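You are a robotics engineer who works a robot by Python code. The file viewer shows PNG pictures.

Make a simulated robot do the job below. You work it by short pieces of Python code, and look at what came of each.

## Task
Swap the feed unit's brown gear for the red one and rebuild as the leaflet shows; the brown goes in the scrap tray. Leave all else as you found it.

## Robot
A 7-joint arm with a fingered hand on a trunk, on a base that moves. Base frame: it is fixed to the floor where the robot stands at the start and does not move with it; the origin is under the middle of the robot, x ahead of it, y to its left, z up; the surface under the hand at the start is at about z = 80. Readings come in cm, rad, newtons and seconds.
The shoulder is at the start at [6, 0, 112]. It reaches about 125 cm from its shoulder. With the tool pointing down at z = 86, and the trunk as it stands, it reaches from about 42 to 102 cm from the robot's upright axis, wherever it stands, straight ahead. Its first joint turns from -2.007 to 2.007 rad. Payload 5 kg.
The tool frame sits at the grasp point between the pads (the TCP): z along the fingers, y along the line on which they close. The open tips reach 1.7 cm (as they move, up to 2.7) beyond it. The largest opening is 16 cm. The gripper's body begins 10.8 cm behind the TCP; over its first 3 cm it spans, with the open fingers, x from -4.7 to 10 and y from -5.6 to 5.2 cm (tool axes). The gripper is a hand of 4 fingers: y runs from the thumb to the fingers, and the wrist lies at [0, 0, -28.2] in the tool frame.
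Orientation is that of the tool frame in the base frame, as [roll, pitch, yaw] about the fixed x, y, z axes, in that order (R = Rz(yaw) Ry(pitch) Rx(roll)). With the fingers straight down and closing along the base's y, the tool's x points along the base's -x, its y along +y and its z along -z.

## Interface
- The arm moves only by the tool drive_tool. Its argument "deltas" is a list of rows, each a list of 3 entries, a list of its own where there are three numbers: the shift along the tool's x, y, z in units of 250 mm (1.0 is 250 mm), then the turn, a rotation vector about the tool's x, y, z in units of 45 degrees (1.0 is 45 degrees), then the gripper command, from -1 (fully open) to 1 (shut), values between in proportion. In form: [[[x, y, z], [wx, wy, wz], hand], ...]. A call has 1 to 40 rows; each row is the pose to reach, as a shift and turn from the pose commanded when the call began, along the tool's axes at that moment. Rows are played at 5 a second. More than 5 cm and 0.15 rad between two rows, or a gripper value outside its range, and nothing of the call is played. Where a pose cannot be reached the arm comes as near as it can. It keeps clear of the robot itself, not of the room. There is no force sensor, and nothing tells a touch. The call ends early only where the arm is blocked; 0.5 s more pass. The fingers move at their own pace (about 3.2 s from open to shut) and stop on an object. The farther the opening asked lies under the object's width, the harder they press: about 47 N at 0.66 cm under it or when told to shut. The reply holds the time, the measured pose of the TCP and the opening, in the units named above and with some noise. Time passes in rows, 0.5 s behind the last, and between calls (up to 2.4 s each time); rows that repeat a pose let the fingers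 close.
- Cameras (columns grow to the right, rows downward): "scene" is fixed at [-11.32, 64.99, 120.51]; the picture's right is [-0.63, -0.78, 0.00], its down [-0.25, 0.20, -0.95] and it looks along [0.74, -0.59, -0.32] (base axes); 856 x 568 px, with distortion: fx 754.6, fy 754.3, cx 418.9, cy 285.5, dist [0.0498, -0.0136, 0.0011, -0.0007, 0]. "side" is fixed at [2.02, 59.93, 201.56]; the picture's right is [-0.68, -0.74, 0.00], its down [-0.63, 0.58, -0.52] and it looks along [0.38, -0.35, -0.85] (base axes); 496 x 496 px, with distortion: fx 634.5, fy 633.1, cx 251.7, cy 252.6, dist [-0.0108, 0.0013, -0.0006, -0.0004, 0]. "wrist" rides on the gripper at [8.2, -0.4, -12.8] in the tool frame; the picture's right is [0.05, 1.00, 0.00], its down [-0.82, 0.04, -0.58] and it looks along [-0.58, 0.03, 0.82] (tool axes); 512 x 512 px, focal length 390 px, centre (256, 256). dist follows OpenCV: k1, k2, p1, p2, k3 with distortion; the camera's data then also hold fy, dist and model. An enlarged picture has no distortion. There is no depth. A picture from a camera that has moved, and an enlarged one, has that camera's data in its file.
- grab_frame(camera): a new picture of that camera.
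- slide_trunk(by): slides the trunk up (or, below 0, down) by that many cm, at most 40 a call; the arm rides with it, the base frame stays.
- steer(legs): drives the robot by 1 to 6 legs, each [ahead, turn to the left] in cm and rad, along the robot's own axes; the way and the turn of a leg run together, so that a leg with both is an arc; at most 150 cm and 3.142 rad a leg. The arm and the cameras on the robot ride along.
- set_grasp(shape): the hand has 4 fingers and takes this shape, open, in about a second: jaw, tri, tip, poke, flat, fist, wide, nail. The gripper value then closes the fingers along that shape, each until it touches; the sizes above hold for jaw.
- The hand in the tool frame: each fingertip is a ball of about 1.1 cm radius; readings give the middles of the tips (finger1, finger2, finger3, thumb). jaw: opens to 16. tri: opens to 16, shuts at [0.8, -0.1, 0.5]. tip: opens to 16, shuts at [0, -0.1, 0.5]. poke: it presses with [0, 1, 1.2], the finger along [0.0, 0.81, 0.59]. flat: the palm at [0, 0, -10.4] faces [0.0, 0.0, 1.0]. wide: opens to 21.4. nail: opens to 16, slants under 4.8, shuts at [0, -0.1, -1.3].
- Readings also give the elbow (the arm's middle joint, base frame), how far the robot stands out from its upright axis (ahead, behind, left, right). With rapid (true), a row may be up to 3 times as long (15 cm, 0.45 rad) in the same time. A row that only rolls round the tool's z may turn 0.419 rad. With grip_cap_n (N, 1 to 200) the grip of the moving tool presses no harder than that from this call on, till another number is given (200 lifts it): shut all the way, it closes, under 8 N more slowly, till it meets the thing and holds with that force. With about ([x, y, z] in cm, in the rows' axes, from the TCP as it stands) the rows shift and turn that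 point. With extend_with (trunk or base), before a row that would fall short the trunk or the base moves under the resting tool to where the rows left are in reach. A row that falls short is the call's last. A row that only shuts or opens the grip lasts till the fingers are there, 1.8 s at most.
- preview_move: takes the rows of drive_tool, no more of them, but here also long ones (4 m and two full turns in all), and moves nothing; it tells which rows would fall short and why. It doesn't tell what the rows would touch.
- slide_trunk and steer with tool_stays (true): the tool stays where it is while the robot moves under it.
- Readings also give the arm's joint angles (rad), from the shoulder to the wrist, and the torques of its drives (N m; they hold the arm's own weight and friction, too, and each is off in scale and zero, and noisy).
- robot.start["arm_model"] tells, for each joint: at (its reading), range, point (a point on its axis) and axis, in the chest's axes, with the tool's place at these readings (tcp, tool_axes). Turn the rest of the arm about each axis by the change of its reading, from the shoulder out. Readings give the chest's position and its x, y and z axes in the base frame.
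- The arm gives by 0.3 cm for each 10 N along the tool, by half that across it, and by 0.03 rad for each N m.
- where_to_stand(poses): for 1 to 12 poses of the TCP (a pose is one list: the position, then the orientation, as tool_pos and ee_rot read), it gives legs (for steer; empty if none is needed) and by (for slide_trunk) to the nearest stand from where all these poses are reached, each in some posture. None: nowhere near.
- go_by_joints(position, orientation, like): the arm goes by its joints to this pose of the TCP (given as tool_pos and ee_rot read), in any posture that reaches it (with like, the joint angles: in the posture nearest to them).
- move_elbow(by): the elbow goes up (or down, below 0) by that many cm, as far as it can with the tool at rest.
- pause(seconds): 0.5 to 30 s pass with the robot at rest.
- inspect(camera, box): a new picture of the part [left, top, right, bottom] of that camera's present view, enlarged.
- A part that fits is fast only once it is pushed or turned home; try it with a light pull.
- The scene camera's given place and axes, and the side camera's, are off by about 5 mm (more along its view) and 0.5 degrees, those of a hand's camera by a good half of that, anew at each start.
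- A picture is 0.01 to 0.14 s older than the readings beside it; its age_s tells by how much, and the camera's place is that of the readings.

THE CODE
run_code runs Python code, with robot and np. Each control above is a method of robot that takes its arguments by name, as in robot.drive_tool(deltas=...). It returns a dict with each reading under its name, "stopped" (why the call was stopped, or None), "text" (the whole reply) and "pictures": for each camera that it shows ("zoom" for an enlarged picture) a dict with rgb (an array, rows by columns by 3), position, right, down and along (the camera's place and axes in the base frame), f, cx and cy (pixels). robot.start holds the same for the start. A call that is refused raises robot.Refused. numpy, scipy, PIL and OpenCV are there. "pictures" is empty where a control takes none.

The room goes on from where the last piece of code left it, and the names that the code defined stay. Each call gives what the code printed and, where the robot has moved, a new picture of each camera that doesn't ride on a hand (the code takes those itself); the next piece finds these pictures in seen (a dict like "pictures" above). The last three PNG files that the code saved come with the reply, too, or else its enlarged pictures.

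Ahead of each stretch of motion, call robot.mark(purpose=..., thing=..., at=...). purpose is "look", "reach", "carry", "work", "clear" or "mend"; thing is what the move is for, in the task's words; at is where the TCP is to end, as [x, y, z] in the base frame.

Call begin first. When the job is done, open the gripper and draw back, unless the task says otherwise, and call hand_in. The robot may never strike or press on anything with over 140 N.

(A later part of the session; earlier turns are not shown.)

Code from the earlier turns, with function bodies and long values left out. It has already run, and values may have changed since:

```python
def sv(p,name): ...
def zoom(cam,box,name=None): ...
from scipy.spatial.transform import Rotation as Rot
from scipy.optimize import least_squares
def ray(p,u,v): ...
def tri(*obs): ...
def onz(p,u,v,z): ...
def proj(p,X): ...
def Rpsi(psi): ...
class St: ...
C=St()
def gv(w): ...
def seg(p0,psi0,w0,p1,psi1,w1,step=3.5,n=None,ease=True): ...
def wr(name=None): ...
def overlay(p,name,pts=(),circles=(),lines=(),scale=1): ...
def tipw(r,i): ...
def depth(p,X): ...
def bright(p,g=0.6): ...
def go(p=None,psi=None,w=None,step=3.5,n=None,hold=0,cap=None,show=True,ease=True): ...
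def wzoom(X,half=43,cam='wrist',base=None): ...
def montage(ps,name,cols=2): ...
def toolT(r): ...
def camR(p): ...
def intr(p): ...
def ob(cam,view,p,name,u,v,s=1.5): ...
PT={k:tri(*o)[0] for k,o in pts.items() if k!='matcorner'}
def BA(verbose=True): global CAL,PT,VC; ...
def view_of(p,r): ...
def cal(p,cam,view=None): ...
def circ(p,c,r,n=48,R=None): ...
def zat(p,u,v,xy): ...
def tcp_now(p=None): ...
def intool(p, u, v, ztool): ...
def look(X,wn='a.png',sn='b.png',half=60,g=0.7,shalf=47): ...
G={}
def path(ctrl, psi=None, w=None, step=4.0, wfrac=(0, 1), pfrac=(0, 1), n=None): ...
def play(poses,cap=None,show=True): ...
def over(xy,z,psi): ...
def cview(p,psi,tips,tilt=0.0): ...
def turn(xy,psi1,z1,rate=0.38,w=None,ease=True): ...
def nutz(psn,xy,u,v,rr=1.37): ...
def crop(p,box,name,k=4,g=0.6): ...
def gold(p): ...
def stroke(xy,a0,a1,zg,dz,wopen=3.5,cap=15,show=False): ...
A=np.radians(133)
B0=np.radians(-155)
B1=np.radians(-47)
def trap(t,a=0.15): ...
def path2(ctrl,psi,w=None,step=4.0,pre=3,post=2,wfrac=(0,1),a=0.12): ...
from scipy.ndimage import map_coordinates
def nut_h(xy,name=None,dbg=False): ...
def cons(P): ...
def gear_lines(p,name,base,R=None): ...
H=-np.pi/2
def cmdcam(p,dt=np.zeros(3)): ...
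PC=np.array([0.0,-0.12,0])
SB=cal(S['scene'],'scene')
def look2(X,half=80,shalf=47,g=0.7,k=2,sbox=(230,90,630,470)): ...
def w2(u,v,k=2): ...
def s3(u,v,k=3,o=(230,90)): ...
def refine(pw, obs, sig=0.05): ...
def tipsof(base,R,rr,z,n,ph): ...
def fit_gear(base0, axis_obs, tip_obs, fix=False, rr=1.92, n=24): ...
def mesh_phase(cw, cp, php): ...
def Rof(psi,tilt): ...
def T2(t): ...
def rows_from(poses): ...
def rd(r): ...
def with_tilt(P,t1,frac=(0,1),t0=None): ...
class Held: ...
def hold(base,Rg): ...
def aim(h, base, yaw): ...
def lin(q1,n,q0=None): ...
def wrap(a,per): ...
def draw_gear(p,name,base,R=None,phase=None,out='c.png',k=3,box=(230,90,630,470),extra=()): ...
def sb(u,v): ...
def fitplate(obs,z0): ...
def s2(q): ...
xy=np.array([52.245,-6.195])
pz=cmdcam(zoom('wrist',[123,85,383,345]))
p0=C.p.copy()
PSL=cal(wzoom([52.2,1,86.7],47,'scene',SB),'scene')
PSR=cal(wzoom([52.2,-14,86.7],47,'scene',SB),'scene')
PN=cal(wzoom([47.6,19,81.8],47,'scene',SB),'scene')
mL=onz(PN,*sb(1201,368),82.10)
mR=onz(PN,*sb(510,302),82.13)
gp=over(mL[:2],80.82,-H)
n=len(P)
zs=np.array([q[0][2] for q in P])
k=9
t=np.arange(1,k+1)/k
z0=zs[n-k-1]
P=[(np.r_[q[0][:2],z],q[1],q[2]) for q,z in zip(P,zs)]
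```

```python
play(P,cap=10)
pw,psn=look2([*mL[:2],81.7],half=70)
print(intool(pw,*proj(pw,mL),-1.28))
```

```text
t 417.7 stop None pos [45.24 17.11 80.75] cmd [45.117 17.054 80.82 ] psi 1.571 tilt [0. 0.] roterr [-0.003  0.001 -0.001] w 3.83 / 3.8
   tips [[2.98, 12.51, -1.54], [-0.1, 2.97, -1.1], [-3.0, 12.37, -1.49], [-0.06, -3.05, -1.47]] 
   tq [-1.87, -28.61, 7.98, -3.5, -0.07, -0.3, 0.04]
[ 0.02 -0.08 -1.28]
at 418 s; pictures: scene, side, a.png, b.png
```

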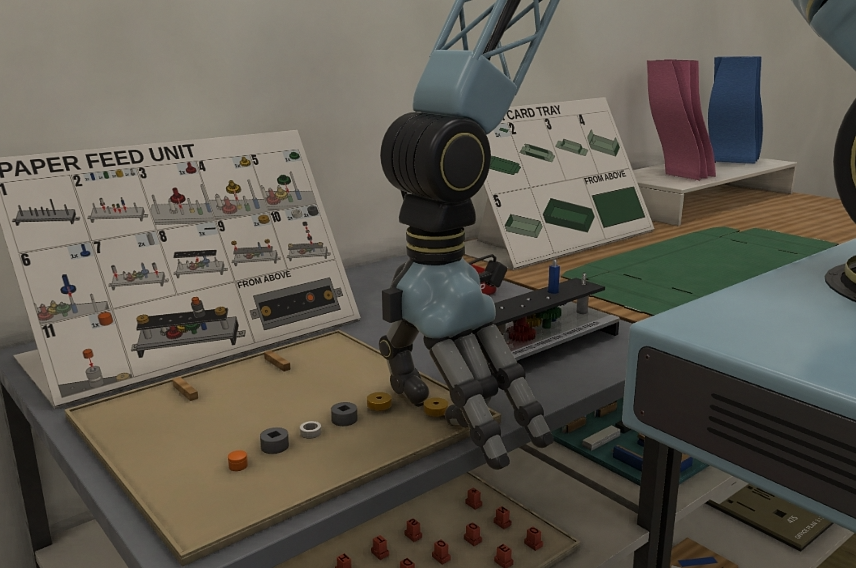

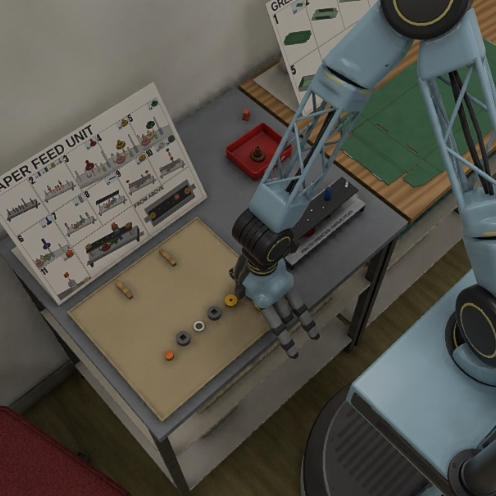

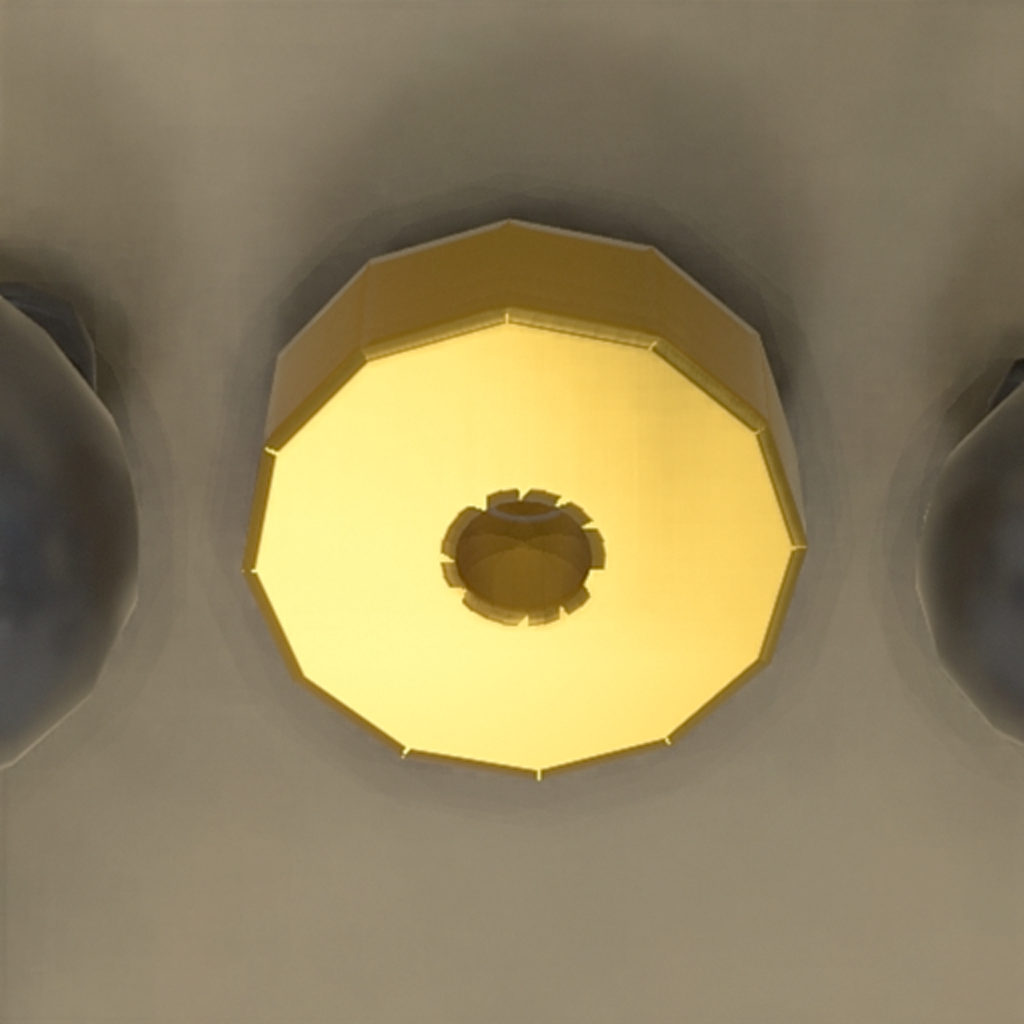

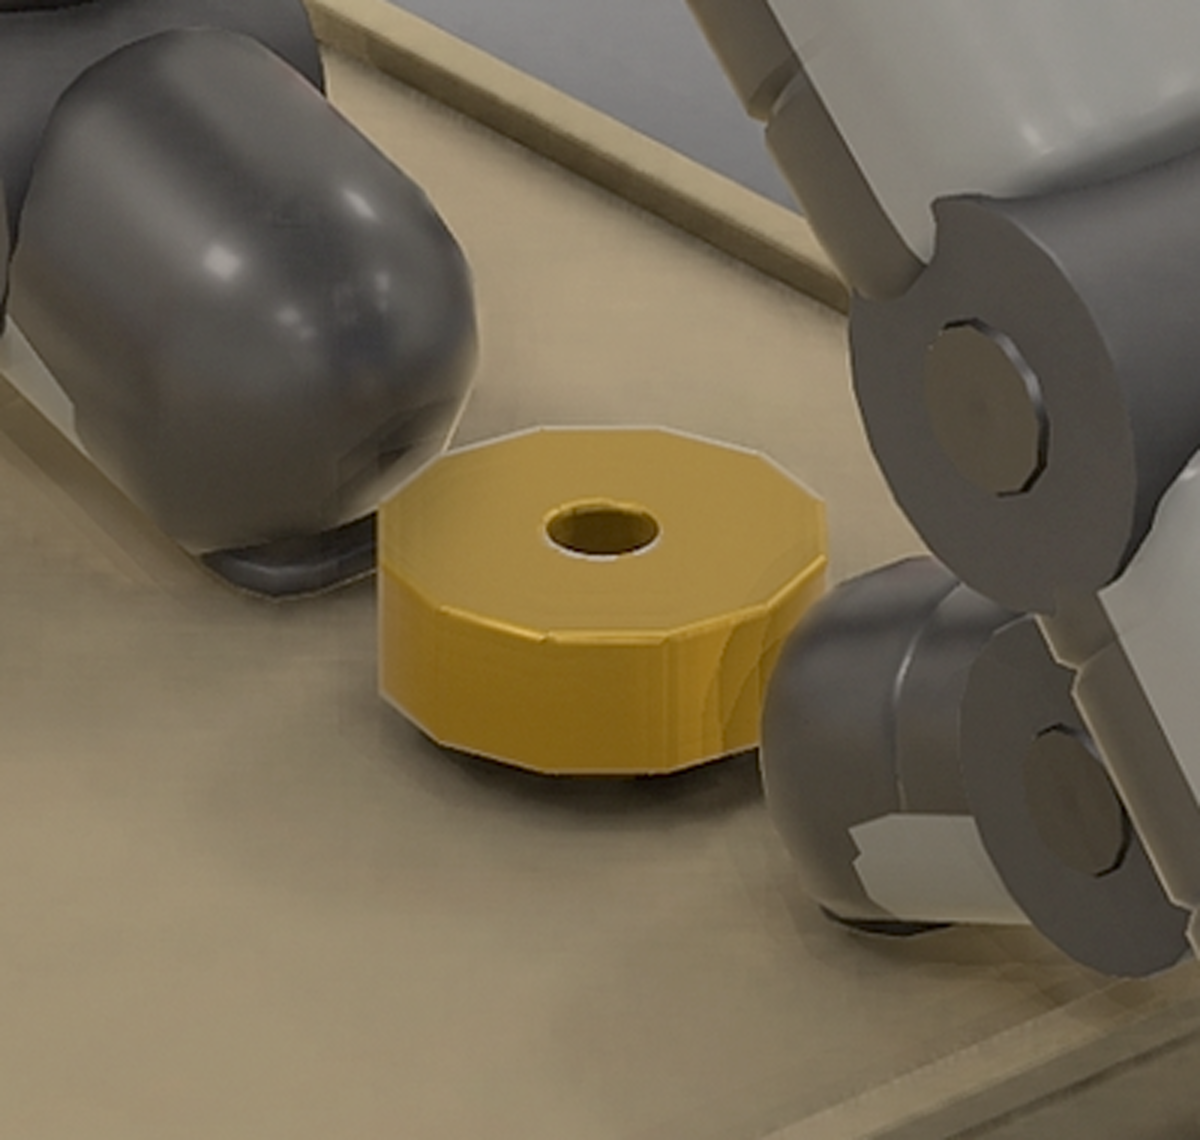

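```python
c=intool(pw,*w2(524,556),-1.28); print(c)
d=Rpsi(C.psi)@np.array([c[0]-PC[0],0,0]); print(d)
g=C.p+d+[0,0,-0.05]
play([(g,C.psi,3.4),(g,C.psi,0.0)],cap=10)
G['nutL_mat']=(g.copy(),C.psi)
xyL=np.array([52.155,3.52]); xyR=np.array([52.225,-15.968]); print(A,B0,B1)
hp=over(xyL,88.7,A)
robot.mark(purpose='carry',thing='left nut',at=over(xyL,87.2,A).tolist())
P=path([g+[0,0,6],[48.5,11,91.3],hp+[0,0,2.6],hp],A,0,step=2.6,pfrac=(0.25,0.9))
print(len(P)); play(P,cap=10)
pw,psn=look2([*xyL,89.3],half=70)
```

```text
[ 0.046 -0.011 -1.28 ]
[-0.    -0.026  0.   ]
t 419.8 stop None pos [45.14 17.25 80.75] cmd [45.117 17.028 80.77 ] psi 1.571 tilt [0. 0.] roterr [-0.002 -0.001 -0.001] w 2.18 / 0.0
   tips [[2.95, 11.39, -0.71], [-0.04, 1.97, -1.26], [-3.02, 11.07, -0.29], [-0.04, -2.48, -1.52]] 
   tq [-1.64, -27.47, 8.37, -3.35, 0.06, -0.19, 0.0]
2.321287905152458 -2.705260340591211 -0.8203047484373349
14
t 423.0 stop None pos [52.04  3.6  88.63] cmd [52.083  3.48  88.7  ] psi 2.321 tilt [0. 0.] roterr [-0.002 -0.001 -0.005] w 2.04 / 0.0
   tips [[3.0, 9.54, 0.55], [-0.04, 1.97, -1.26], [-3.02, 10.53, -0.02], [-0.05, -2.44, -1.45]] 
   tq [-2.29, -28.27, 11.6, -5.42, -0.11, -0.29, -0.05]
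at 423 s; pictures: scene, side, a.png, b.png
```

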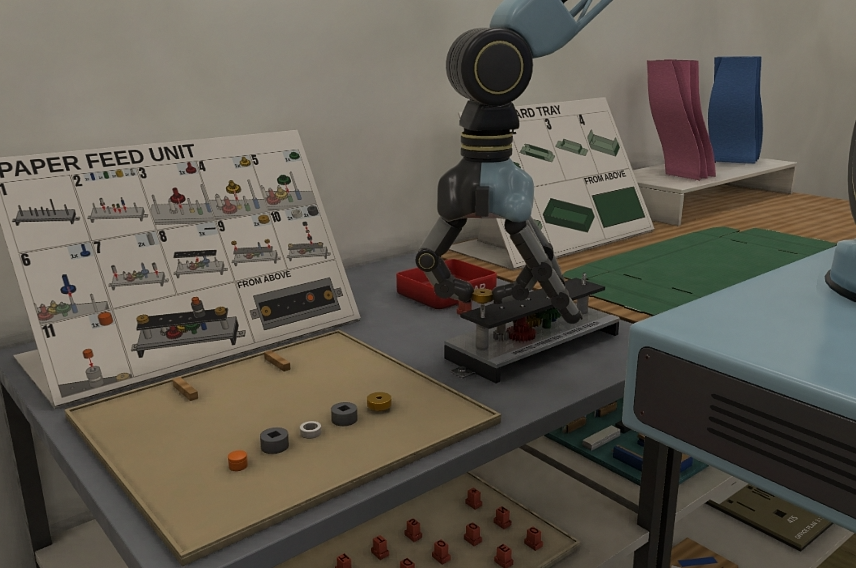

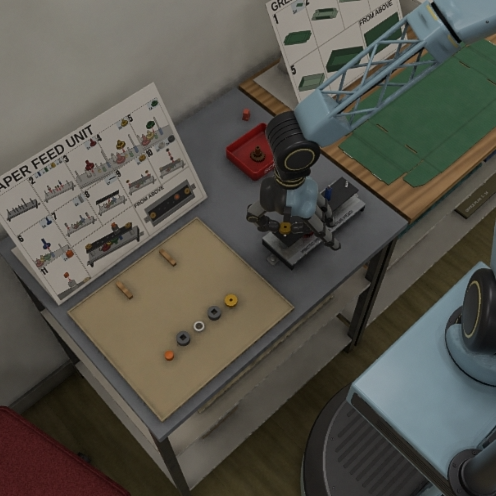

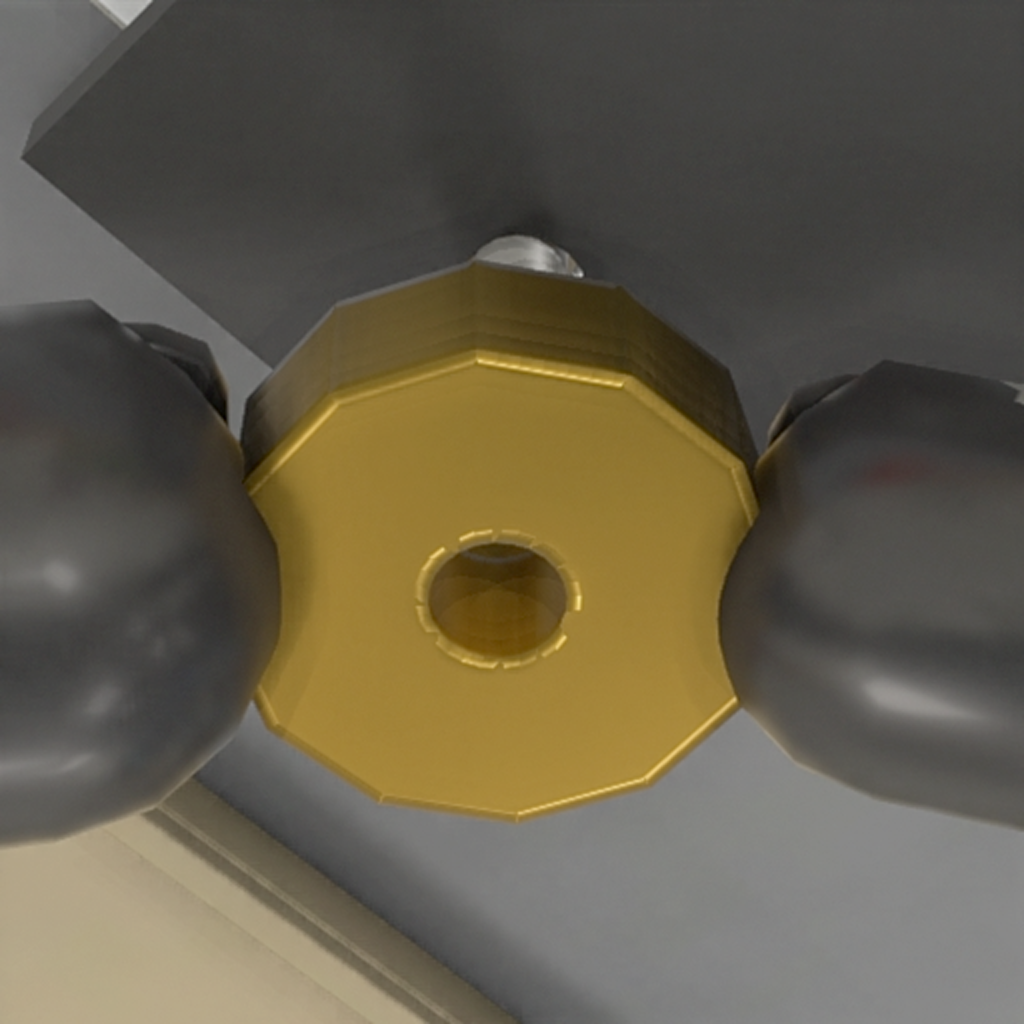

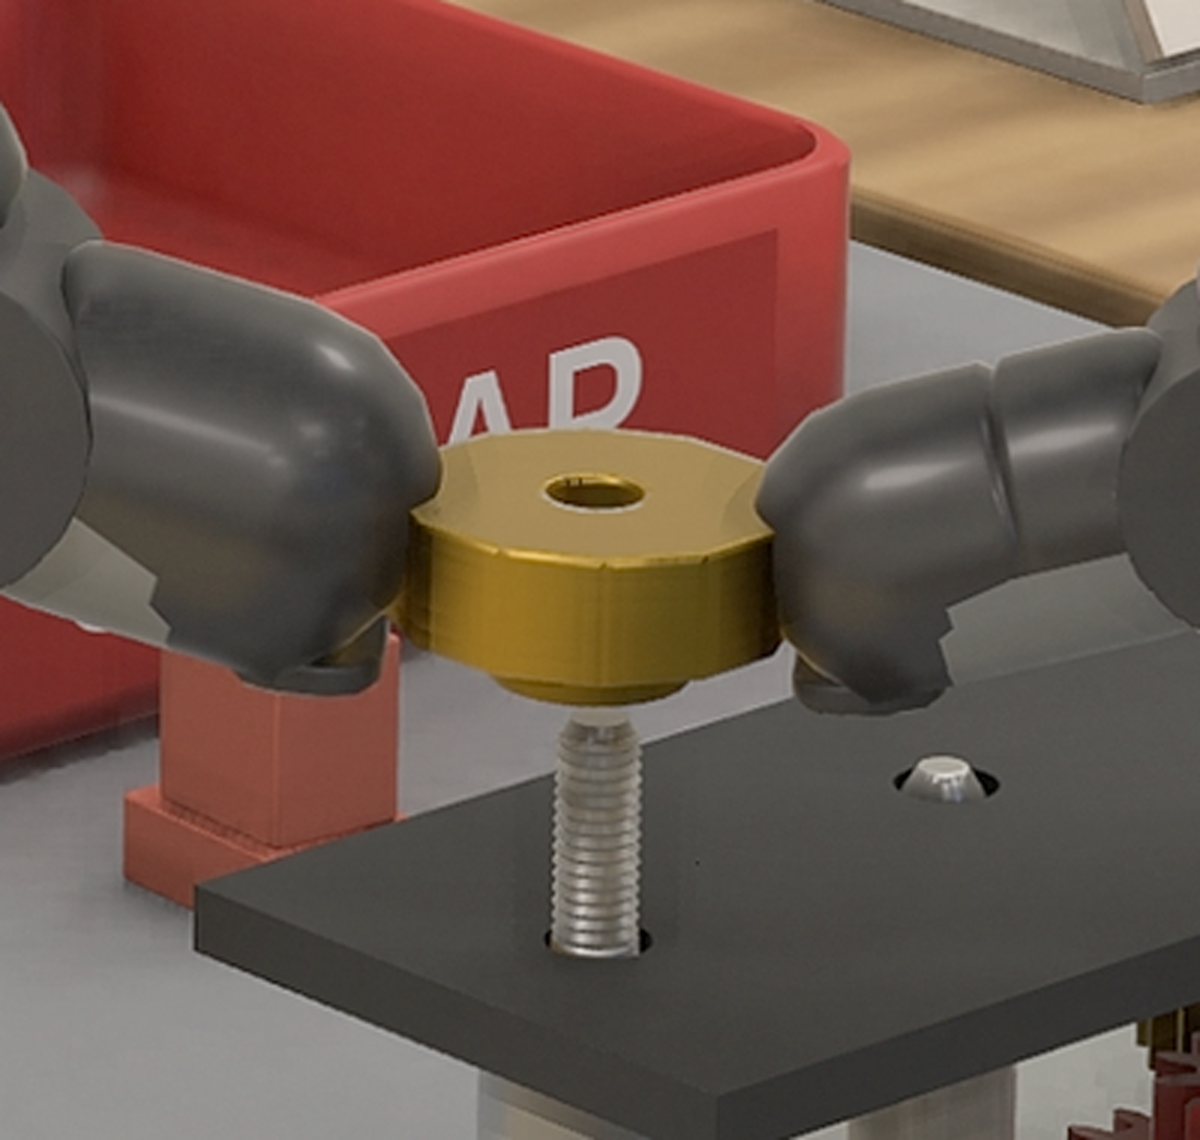

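```python
def fitnut(pw,psn,top,bot,hole_w,hole_s,stop=(),x0=None):
    # top/bot: lists of wrist picks (2x); stop: scene picks of top vertices
    def verts(x,dz,r):
        R=Rot.from_rotvec([x[3],x[4],0]).as_matrix(); a=x[5]+np.arange(12)*np.pi/6
        return [x[:3]+R@np.array([r*np.cos(t),r*np.sin(t),dz]) for t in a]
    def near(p,V,uv): 
        d=np.array([proj(p,v)-np.array(uv) for v in V]); return d[np.argmin((d**2).sum(1))]
    def f(x):
        V=verts(x,-0.025,x[6]); Vb=verts(x,-x[7],x[6]+0.02); r=[]
        for uv in top: r+=list(near(pw,V,w2(*uv)))
        for uv in bot: r+=list(near(pw,Vb,w2(*uv)))
        for uv in stop: r+=list(near(psn,V,s3(*uv))*1.5)
        r+=list(proj(pw,x[:3])-w2(*hole_w)); r+=list((proj(psn,x[:3])-s3(*hole_s))*3)
        r+=[(x[7]-0.88)/0.01]
        return np.array(r)
    c=tri((pw,*w2(*hole_w)),(psn,*s3(*hole_s)))[0]
    v=onz(pw,*w2(*top[0]),c[2])-c
    s=least_squares(f,np.r_[c,0,0,np.arctan2(v[1],v[0]),1.38,0.88]); x=s.x
    R=Rot.from_rotvec([x[3],x[4],0]).as_matrix(); base=x[:3]-R[:,2]*1.34
    print('top',x[:3],'tilt',np.round(x[3:5],3),'r,h',x[6:],'rms',np.sqrt(np.mean(s.fun**2)).round(2),'base',base); return base,R
base,Rn=fitnut(pw,psn,[(477,357),(625,380),(740,465),(738,705),(648,782),(518,818),(382,800),(272,728),(245,493),(335,400)],[(474,261),(620,286),(725,366),(245,405),(336,303)],(498,598),(595,492),[(605,562),(495,552),(705,552)])
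print('FL corner',onz(pw,*w2(23,158),86.73),PT['plateFL'])
print('stud base px',(proj(pw,[*xyL,86.73])+0.5)*2-0.5,' scene stud top',(proj(psn,[*xyL,88.34])-[230,90]+0.5)*3-0.5,'base',(proj(psn,base)-[230,90]+0.5)*3-0.5)
overlay(bright(pw,0.7),'a.png',scale=2,lines=[circ(pw,[*xyL,86.73],0.3),circ(pw,[*xyL,86.73],0.37)],pts=[proj(pw,PT['plateFL'])])
```

```text
top [52.167  3.596 90.032] tilt [ 0.028 -0.019] r,h [1.377 0.902] rms 1.55 base [52.193  3.634 88.693]
FL corner [54.668  5.027 86.73 ] [54.754  4.938 86.727]
stud base px [520.769 277.017]  scene stud top [601.657 722.816] base [586.699 676.678]
at 423 s; pictures: a.png
```

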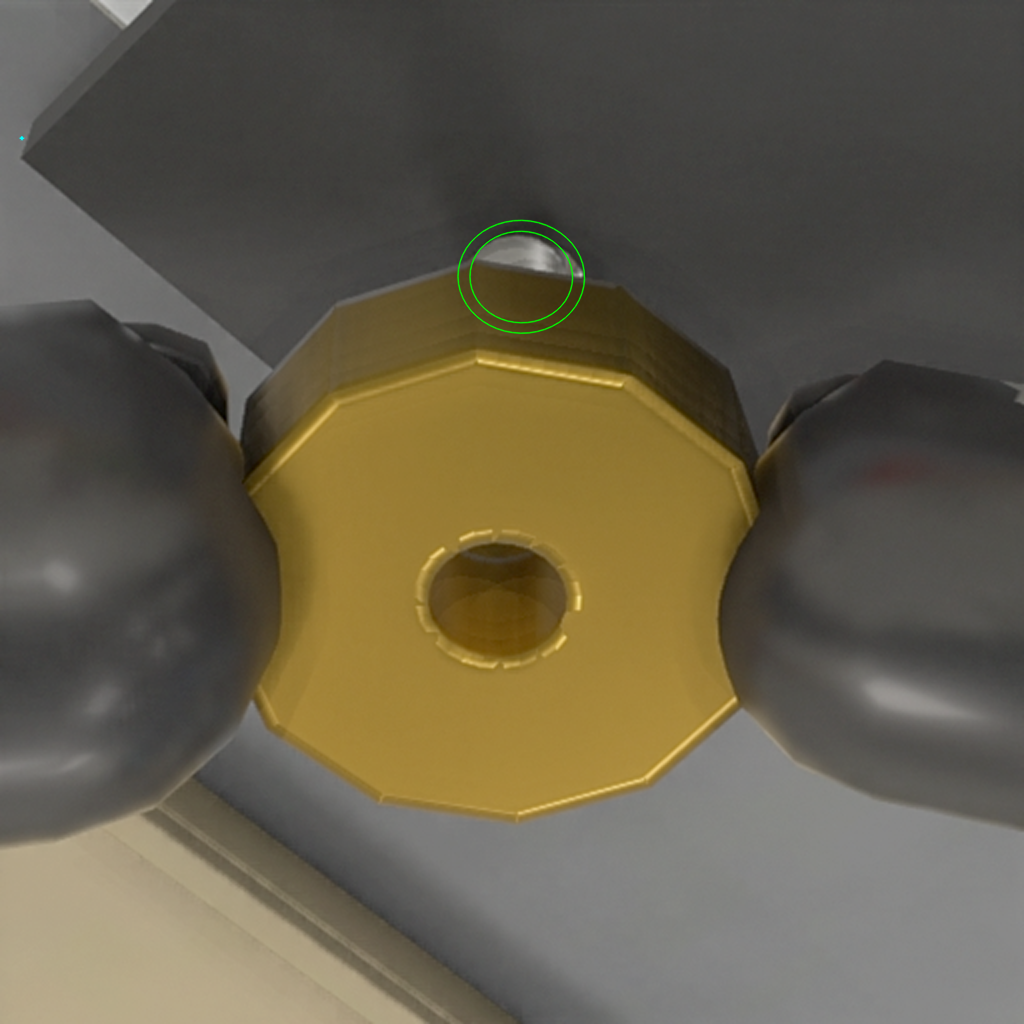

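```python
g=C.p+[-0.047,-0.044,0]
P=[(np.r_[g[:2],z],A,0.0) for z in (88.6,88.35,88.05,87.7,87.4,87.2,87.1)]
play(P,cap=10)
pw,psn=look2([*xyL,87.9],half=70); print(nut_h(xyL,dbg=True))
```

```text
t 424.7 stop None pos [52.02  3.6  87.14] cmd [52.036  3.436 87.1  ] psi 2.321 tilt [0. 0.] roterr [-0.001 -0.    -0.004] w 2.02 / 0.0
   tips [[3.0, 9.54, 0.55], [-0.04, 1.97, -1.26], [-3.02, 10.53, -0.02], [0.05, -2.55, -1.36]] 
   tq [-0.87, -28.17, 10.61, -5.41, -0.2, 0.18, 0.05]
[87.59  87.595 87.585 87.585 87.585 87.45  87.595 87.455 87.475]
87.585
at 425 s; pictures: scene, side, a.png, b.png
```

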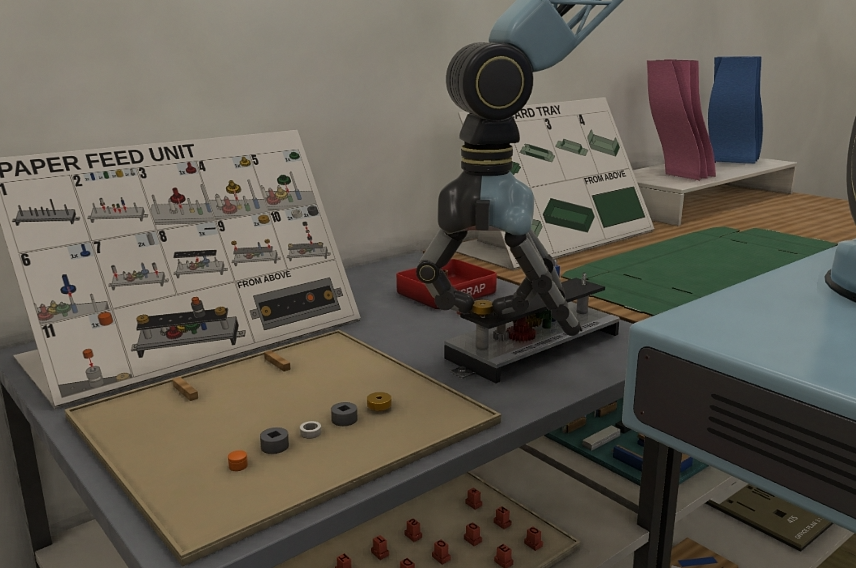

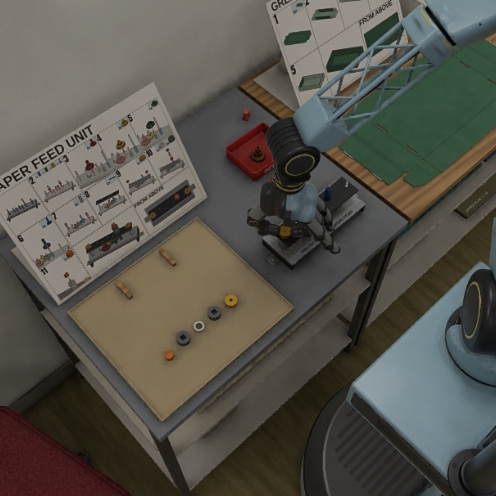

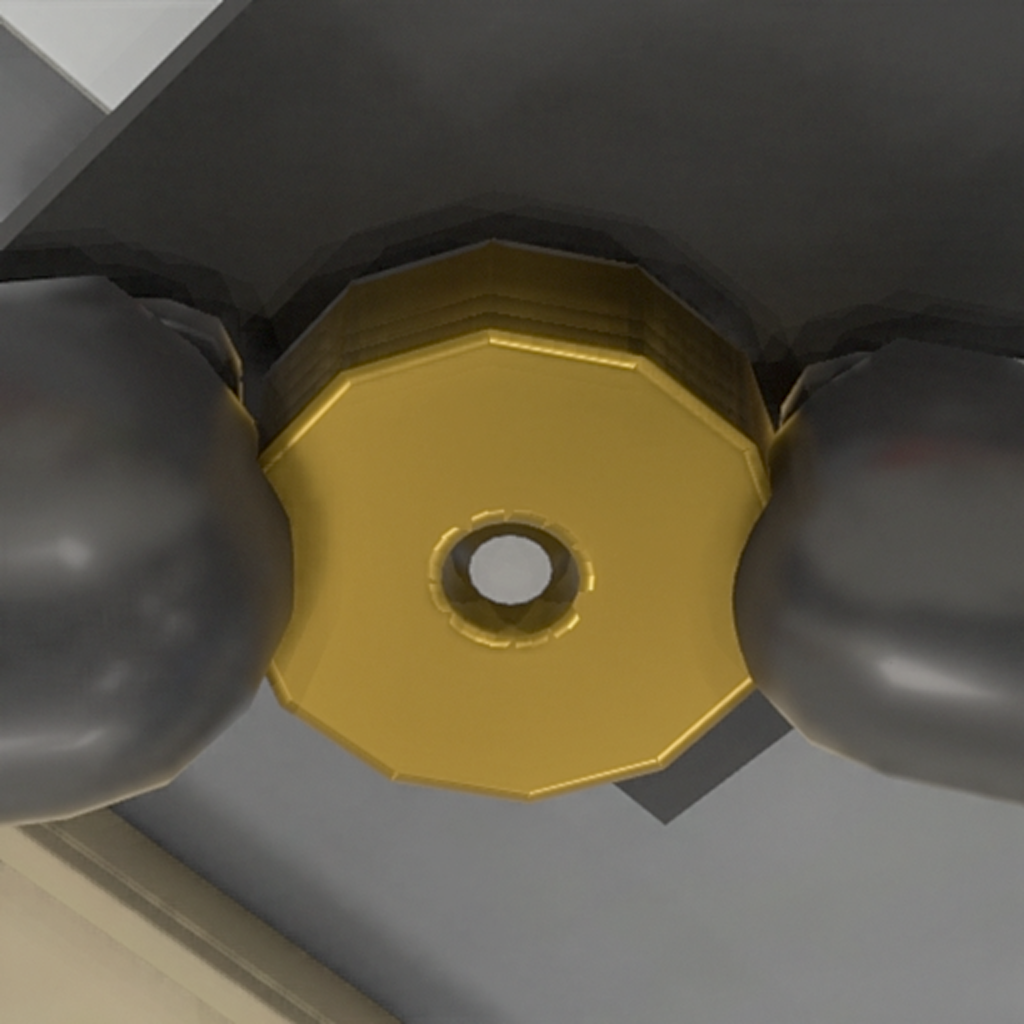

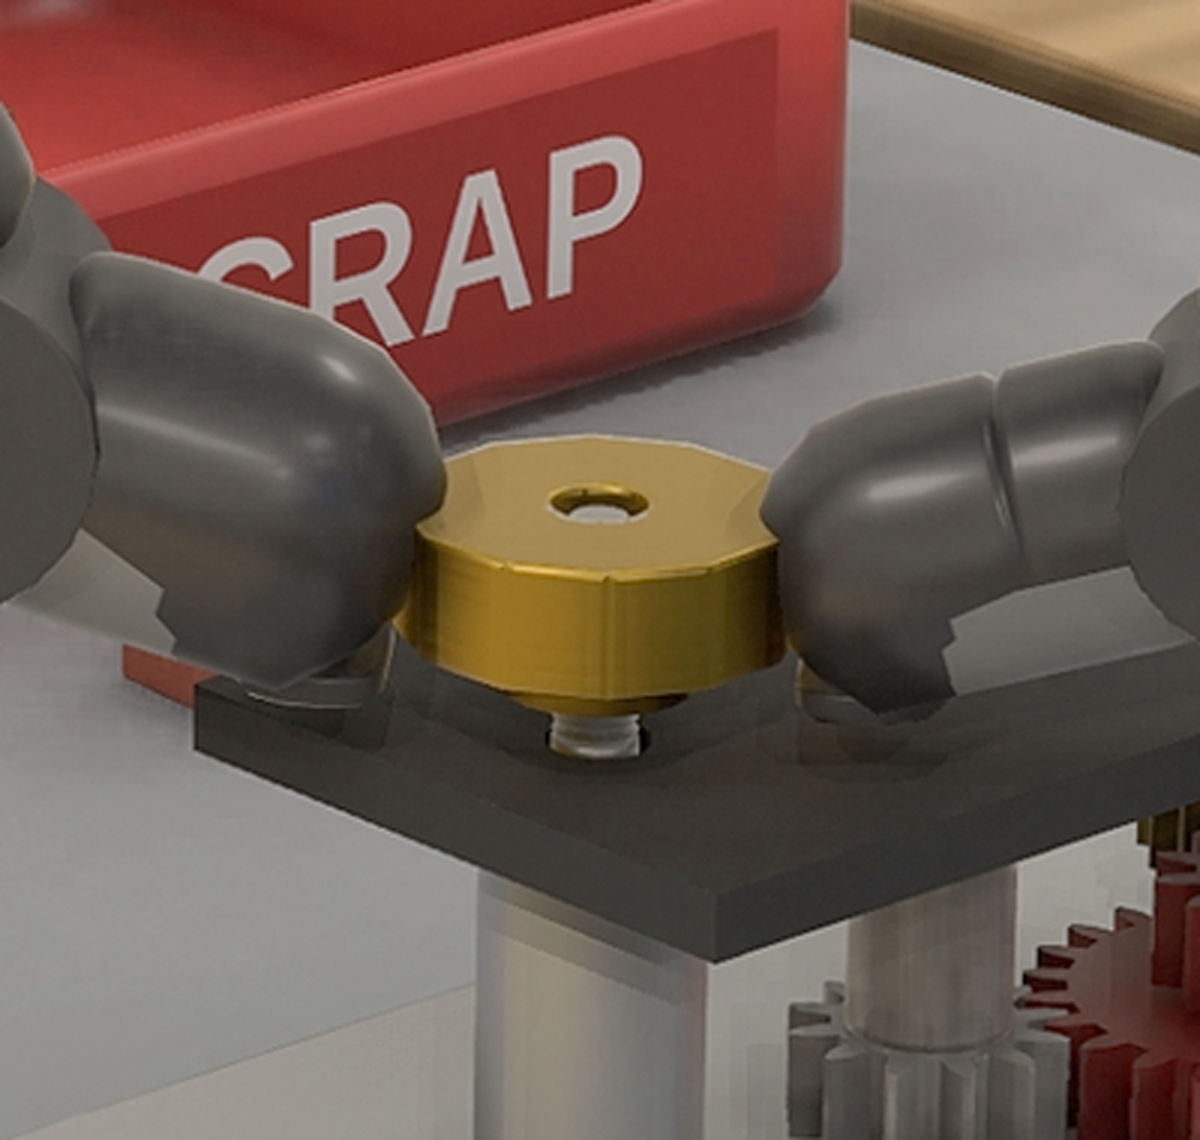

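```python
PC[:]=[0.02,-0.11,0]
def screw(xy,a0,a1,z1,zback,cap=12,back=True,wopen=3.5,show=True):
    # (close,) turn clockwise from a0 to a1 while sinking to z1, then (open and roll back to a0 at zback)
    keep=(C.p.copy(),C.psi,C.w); P=[]
    if C.w>0: P.append((C.p.copy(),C.psi,0.0)); C.w=0.0
    P+=turn(xy,a1,z1,rate=0.41); C.p,C.psi=P[-1][0].copy(),a1
    if back:
        P.append((C.p.copy(),a1,wopen)); C.w=wopen
        P+=turn(xy,a0,zback,rate=0.41)
    C.p,C.psi,C.w=keep
    return play(P,cap=cap,show=show)
robot.mark(purpose='work',thing='left nut',at=over(xyL,86.9,-A).tolist())
screw(xyL,A,-A,86.95,86.92)
pw,psn=look2([*xyL,87.9],half=70); print(nut_h(xyL,dbg=True))
```

```text
t 432.3 stop None pos [52.16  3.55 86.92] cmd [52.061  3.46  86.92 ] psi 2.321 tilt [0. 0.] roterr [-0.002  0.002  0.002] w 3.58 / 3.5
   tips [[3.04, 12.45, -1.52], [-0.01, 2.76, -1.23], [-2.96, 12.49, -1.53], [0.03, -3.07, -1.45]] 
   tq [-1.9, -28.04, 11.17, -5.04, -0.06, -0.15, 0.0]
[87.52  87.51  87.495 87.505 87.52  87.515 87.525 87.385 87.5  ]
87.51
at 432 s; pictures: scene, side, a.png, b.png
```

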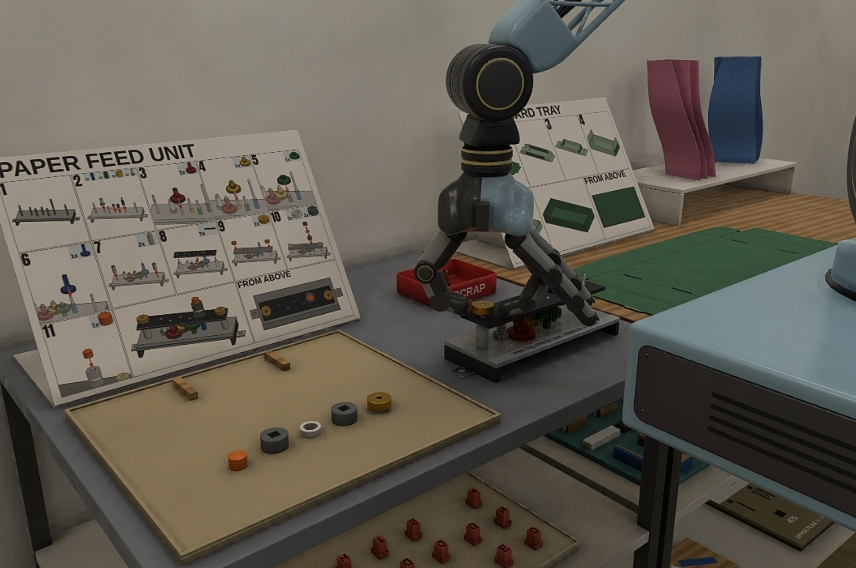

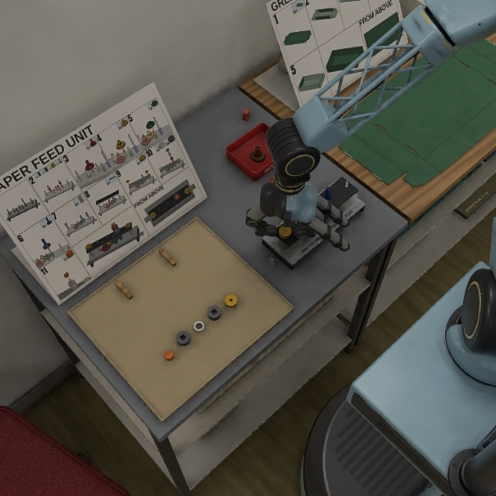

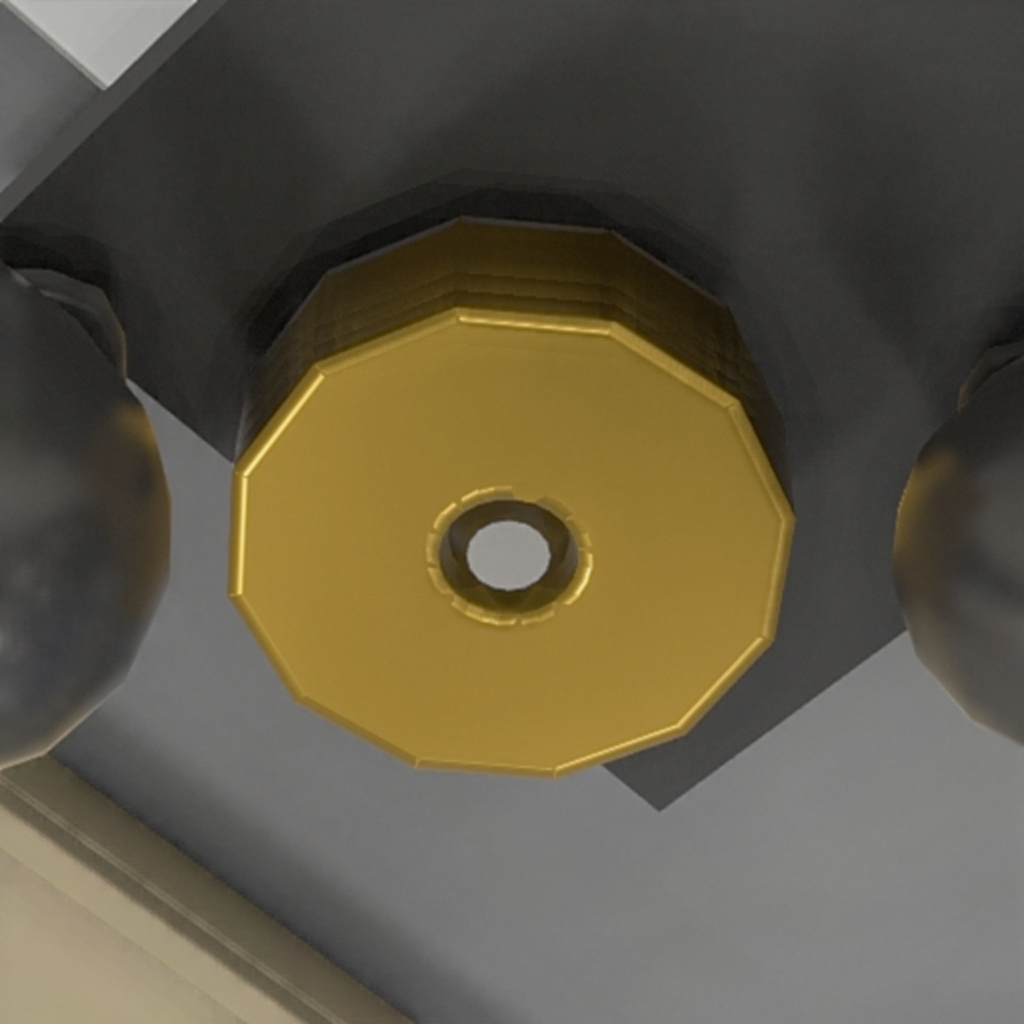

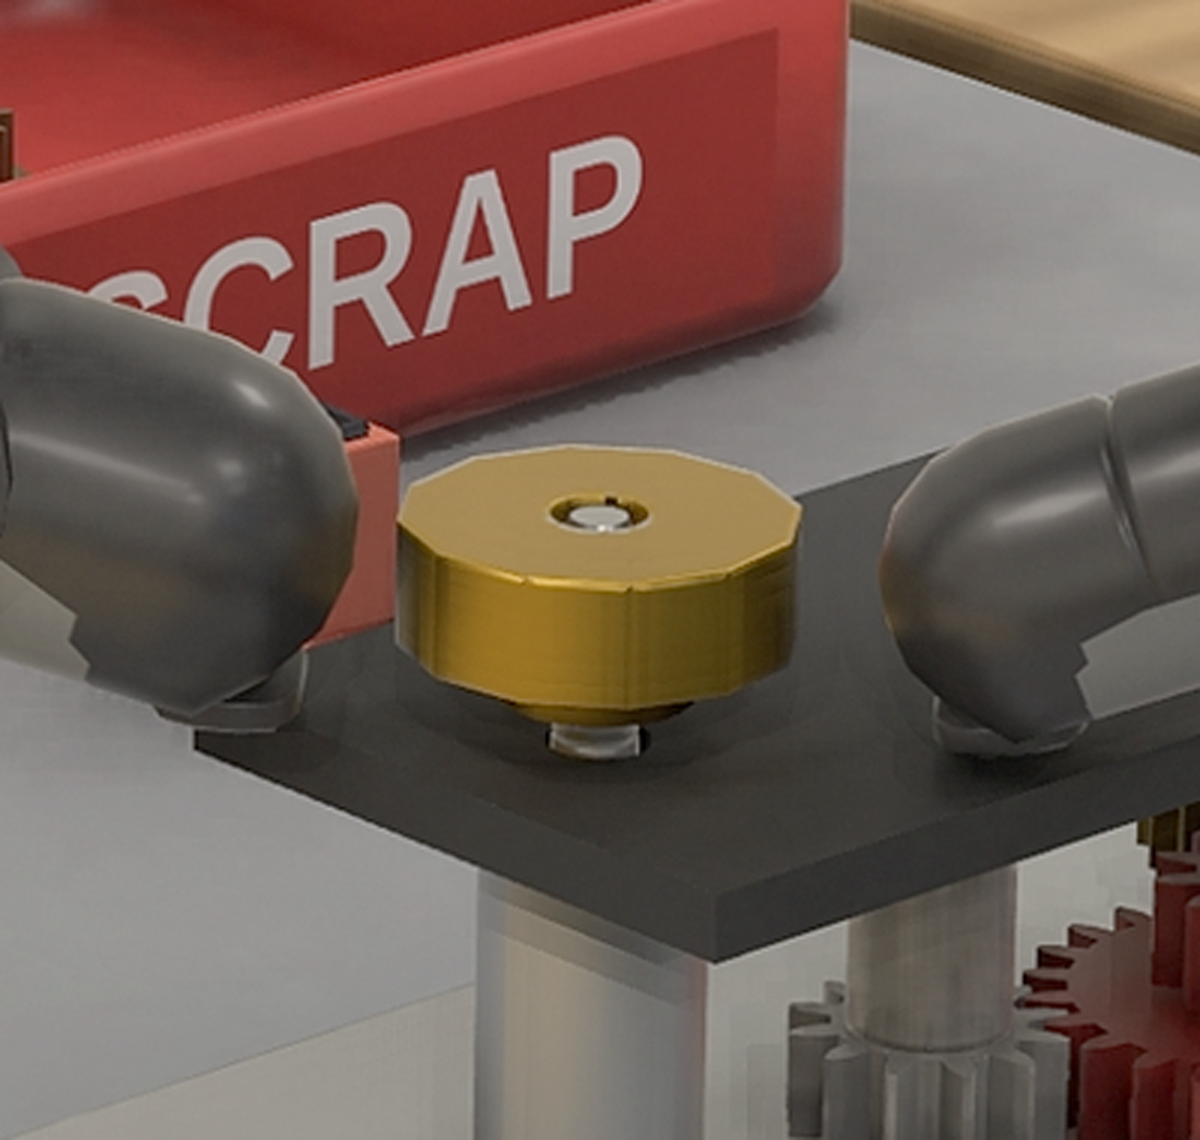

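```python
hs=[87.51]
for i in range(4):
    r=screw(xyL,A,-A,86.86,86.92,show=False); h=nut_h(xyL); hs.append(h); print(i,h,r['time_s'],r['joint torques'][-1])
    if not (0.045<hs[-2]-h<0.11) or h<87.165+0.085: break
pw,psn=look2([*xyL,87.9],half=70)
```

```text
0 87.435 441.2 0.09
1 87.365 449.9 0.07
2 87.285 458.7 0.07
3 87.21 467.4 -0.13
at 467 s; pictures: scene, side, a.png, b.png
```

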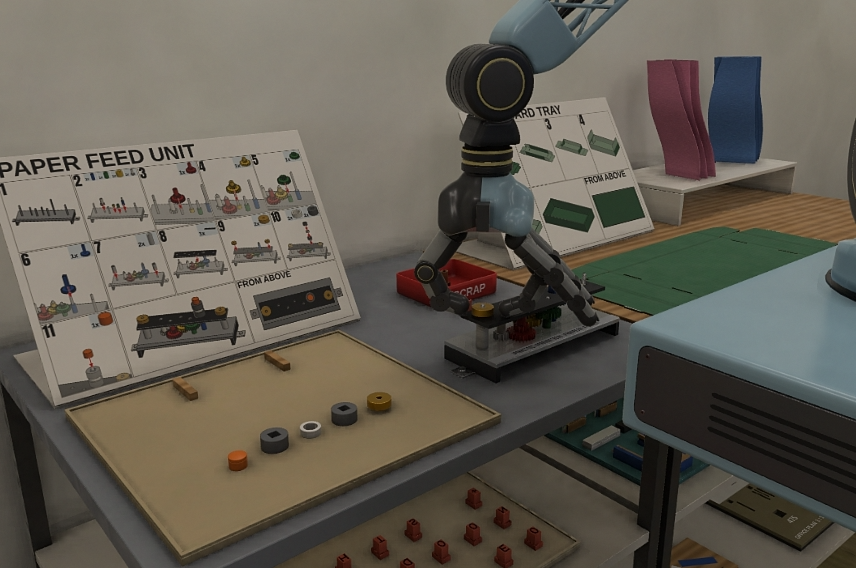

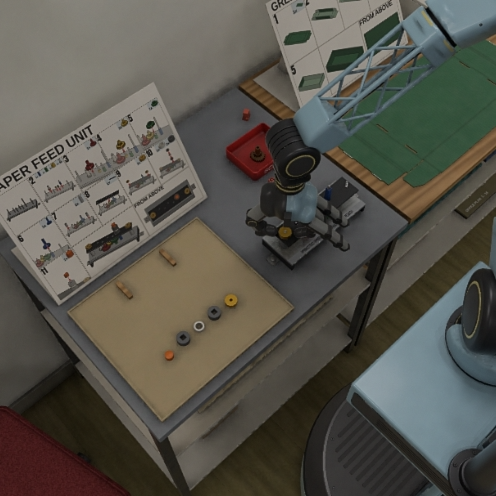

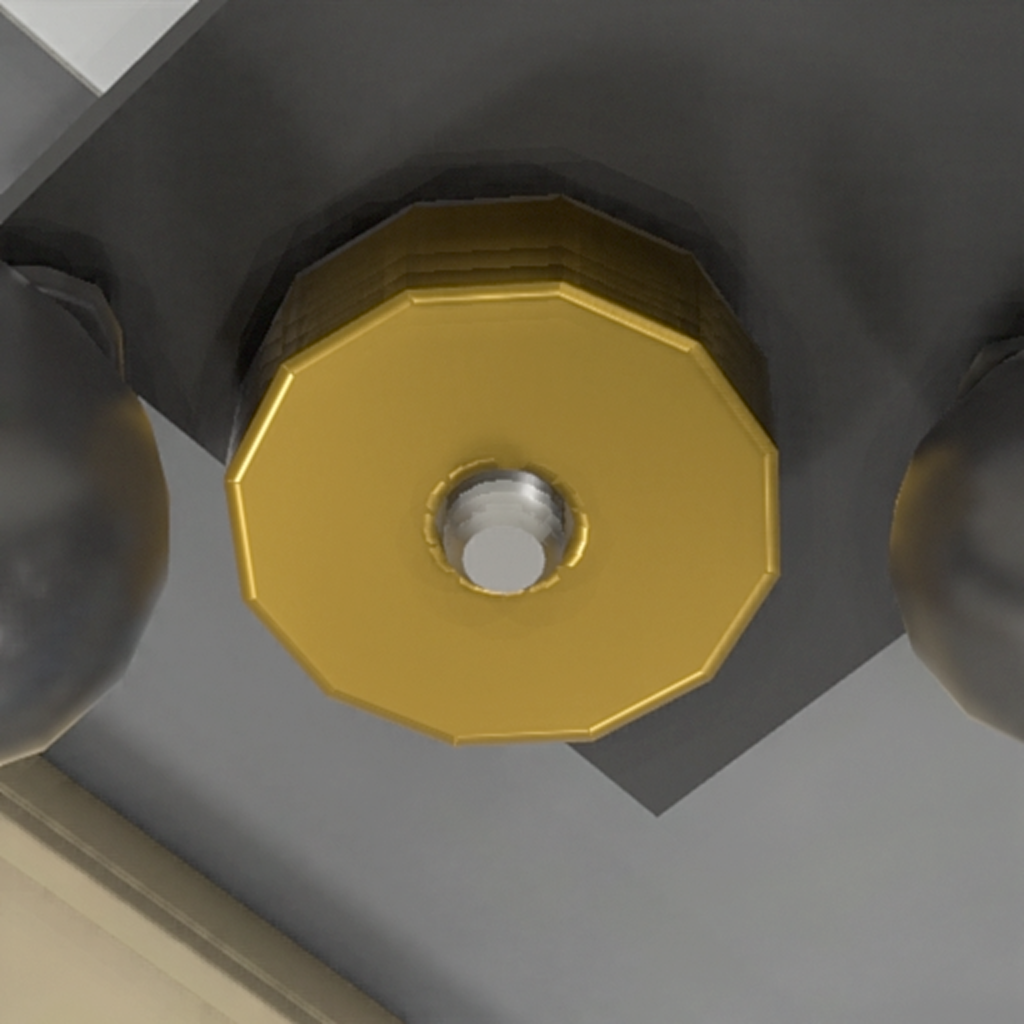

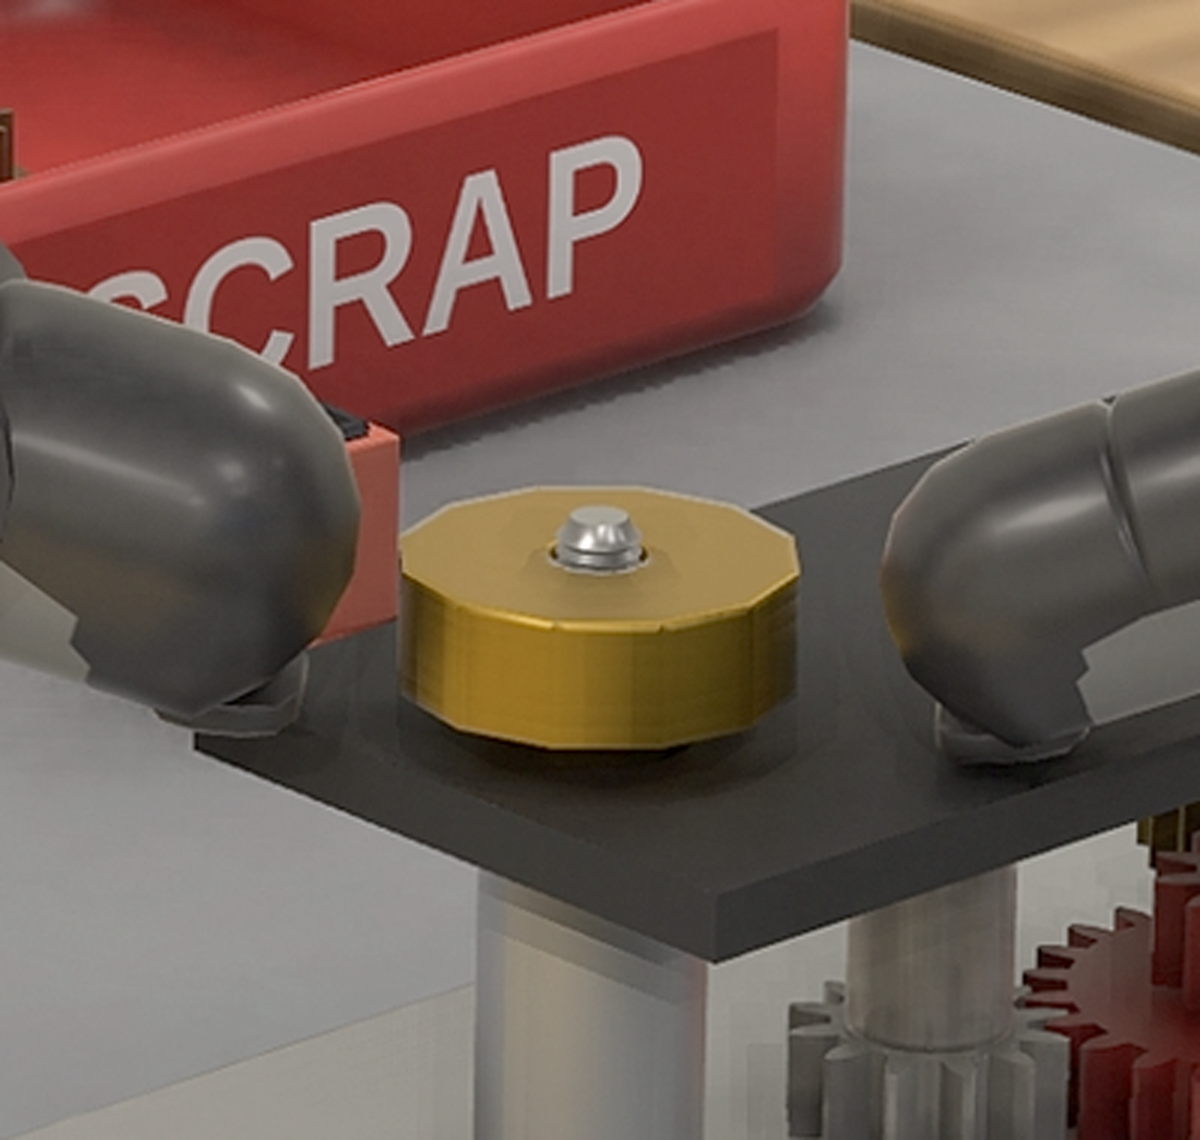

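```python
def nut_ang(xy,ztop,name=None):
    b=cmdcam(wr()); p=cmdcam(wzoom([*xy,ztop],55,'wrist',b)); im=np.asarray(p['rgb']).astype(float); ex=(im[...,0]+im[...,1])/2-im[...,2]
    fx=-Rpsi(C.psi)[:2,0]; a0=np.arctan2(fx[1],fx[0]); an=a0+np.radians(np.arange(-42,42.1,1.0)); rs=np.arange(1.05,1.75,0.004); R=[]
    for a in an:
        uv=np.array([proj(p,[xy[0]+r*np.cos(a),xy[1]+r*np.sin(a),ztop]) for r in rs]); v=map_coordinates(ex,[uv[:,1],uv[:,0]],order=1)
        th=0.5*np.median(v[:25]); i=np.where(v>th)[0].max(); R.append(rs[i])
    R=np.array(R); best=None
    for ph in np.radians(np.arange(0,30,0.25)):
        d=(an-ph)%(np.pi/6)-np.pi/12; m=1.4*np.cos(np.pi/12)/np.cos(d)
        M=np.c_[np.ones_like(an),np.cos(an),np.sin(an)]; c=np.linalg.lstsq(M,R-m,rcond=None)[0]; e=np.std(R-m-M@c)
        if best is None or e<best[0]: best=(e,np.degrees(ph))
    if name: crop(p,(0,0,512,512),name,k=1,g=0.7)
    return round(best[1],1),round(best[0],4)
print('start',nut_ang(xyL,88.1))
r=screw(xyL,A,np.radians(5),86.88,0,cap=25,back=False)
print(nut_ang(xyL,88.07,'a.png'),nut_h(xyL,'b.png'))
```

```text
start (np.float64(2.8), np.float64(0.0029))
t 470.6 stop None pos [52.21  3.74 86.85] cmd [52.165  3.631 86.88 ] psi 0.087 tilt [0. 0.] roterr [-0.003  0.001 -0.003] w 1.93 / 0.0
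   tips [[3.03, 9.53, 0.52], [-0.02, 1.88, -1.25], [-3.06, 9.54, 0.5], [-0.01, -2.45, -1.5]] 
   tq [-2.62, -24.22, 6.28, -4.96, 0.51, -0.78, -0.01]
(np.float64(21.0), np.float64(0.0029)) 87.185
at 471 s; pictures: scene, side, a.png, b.png
```

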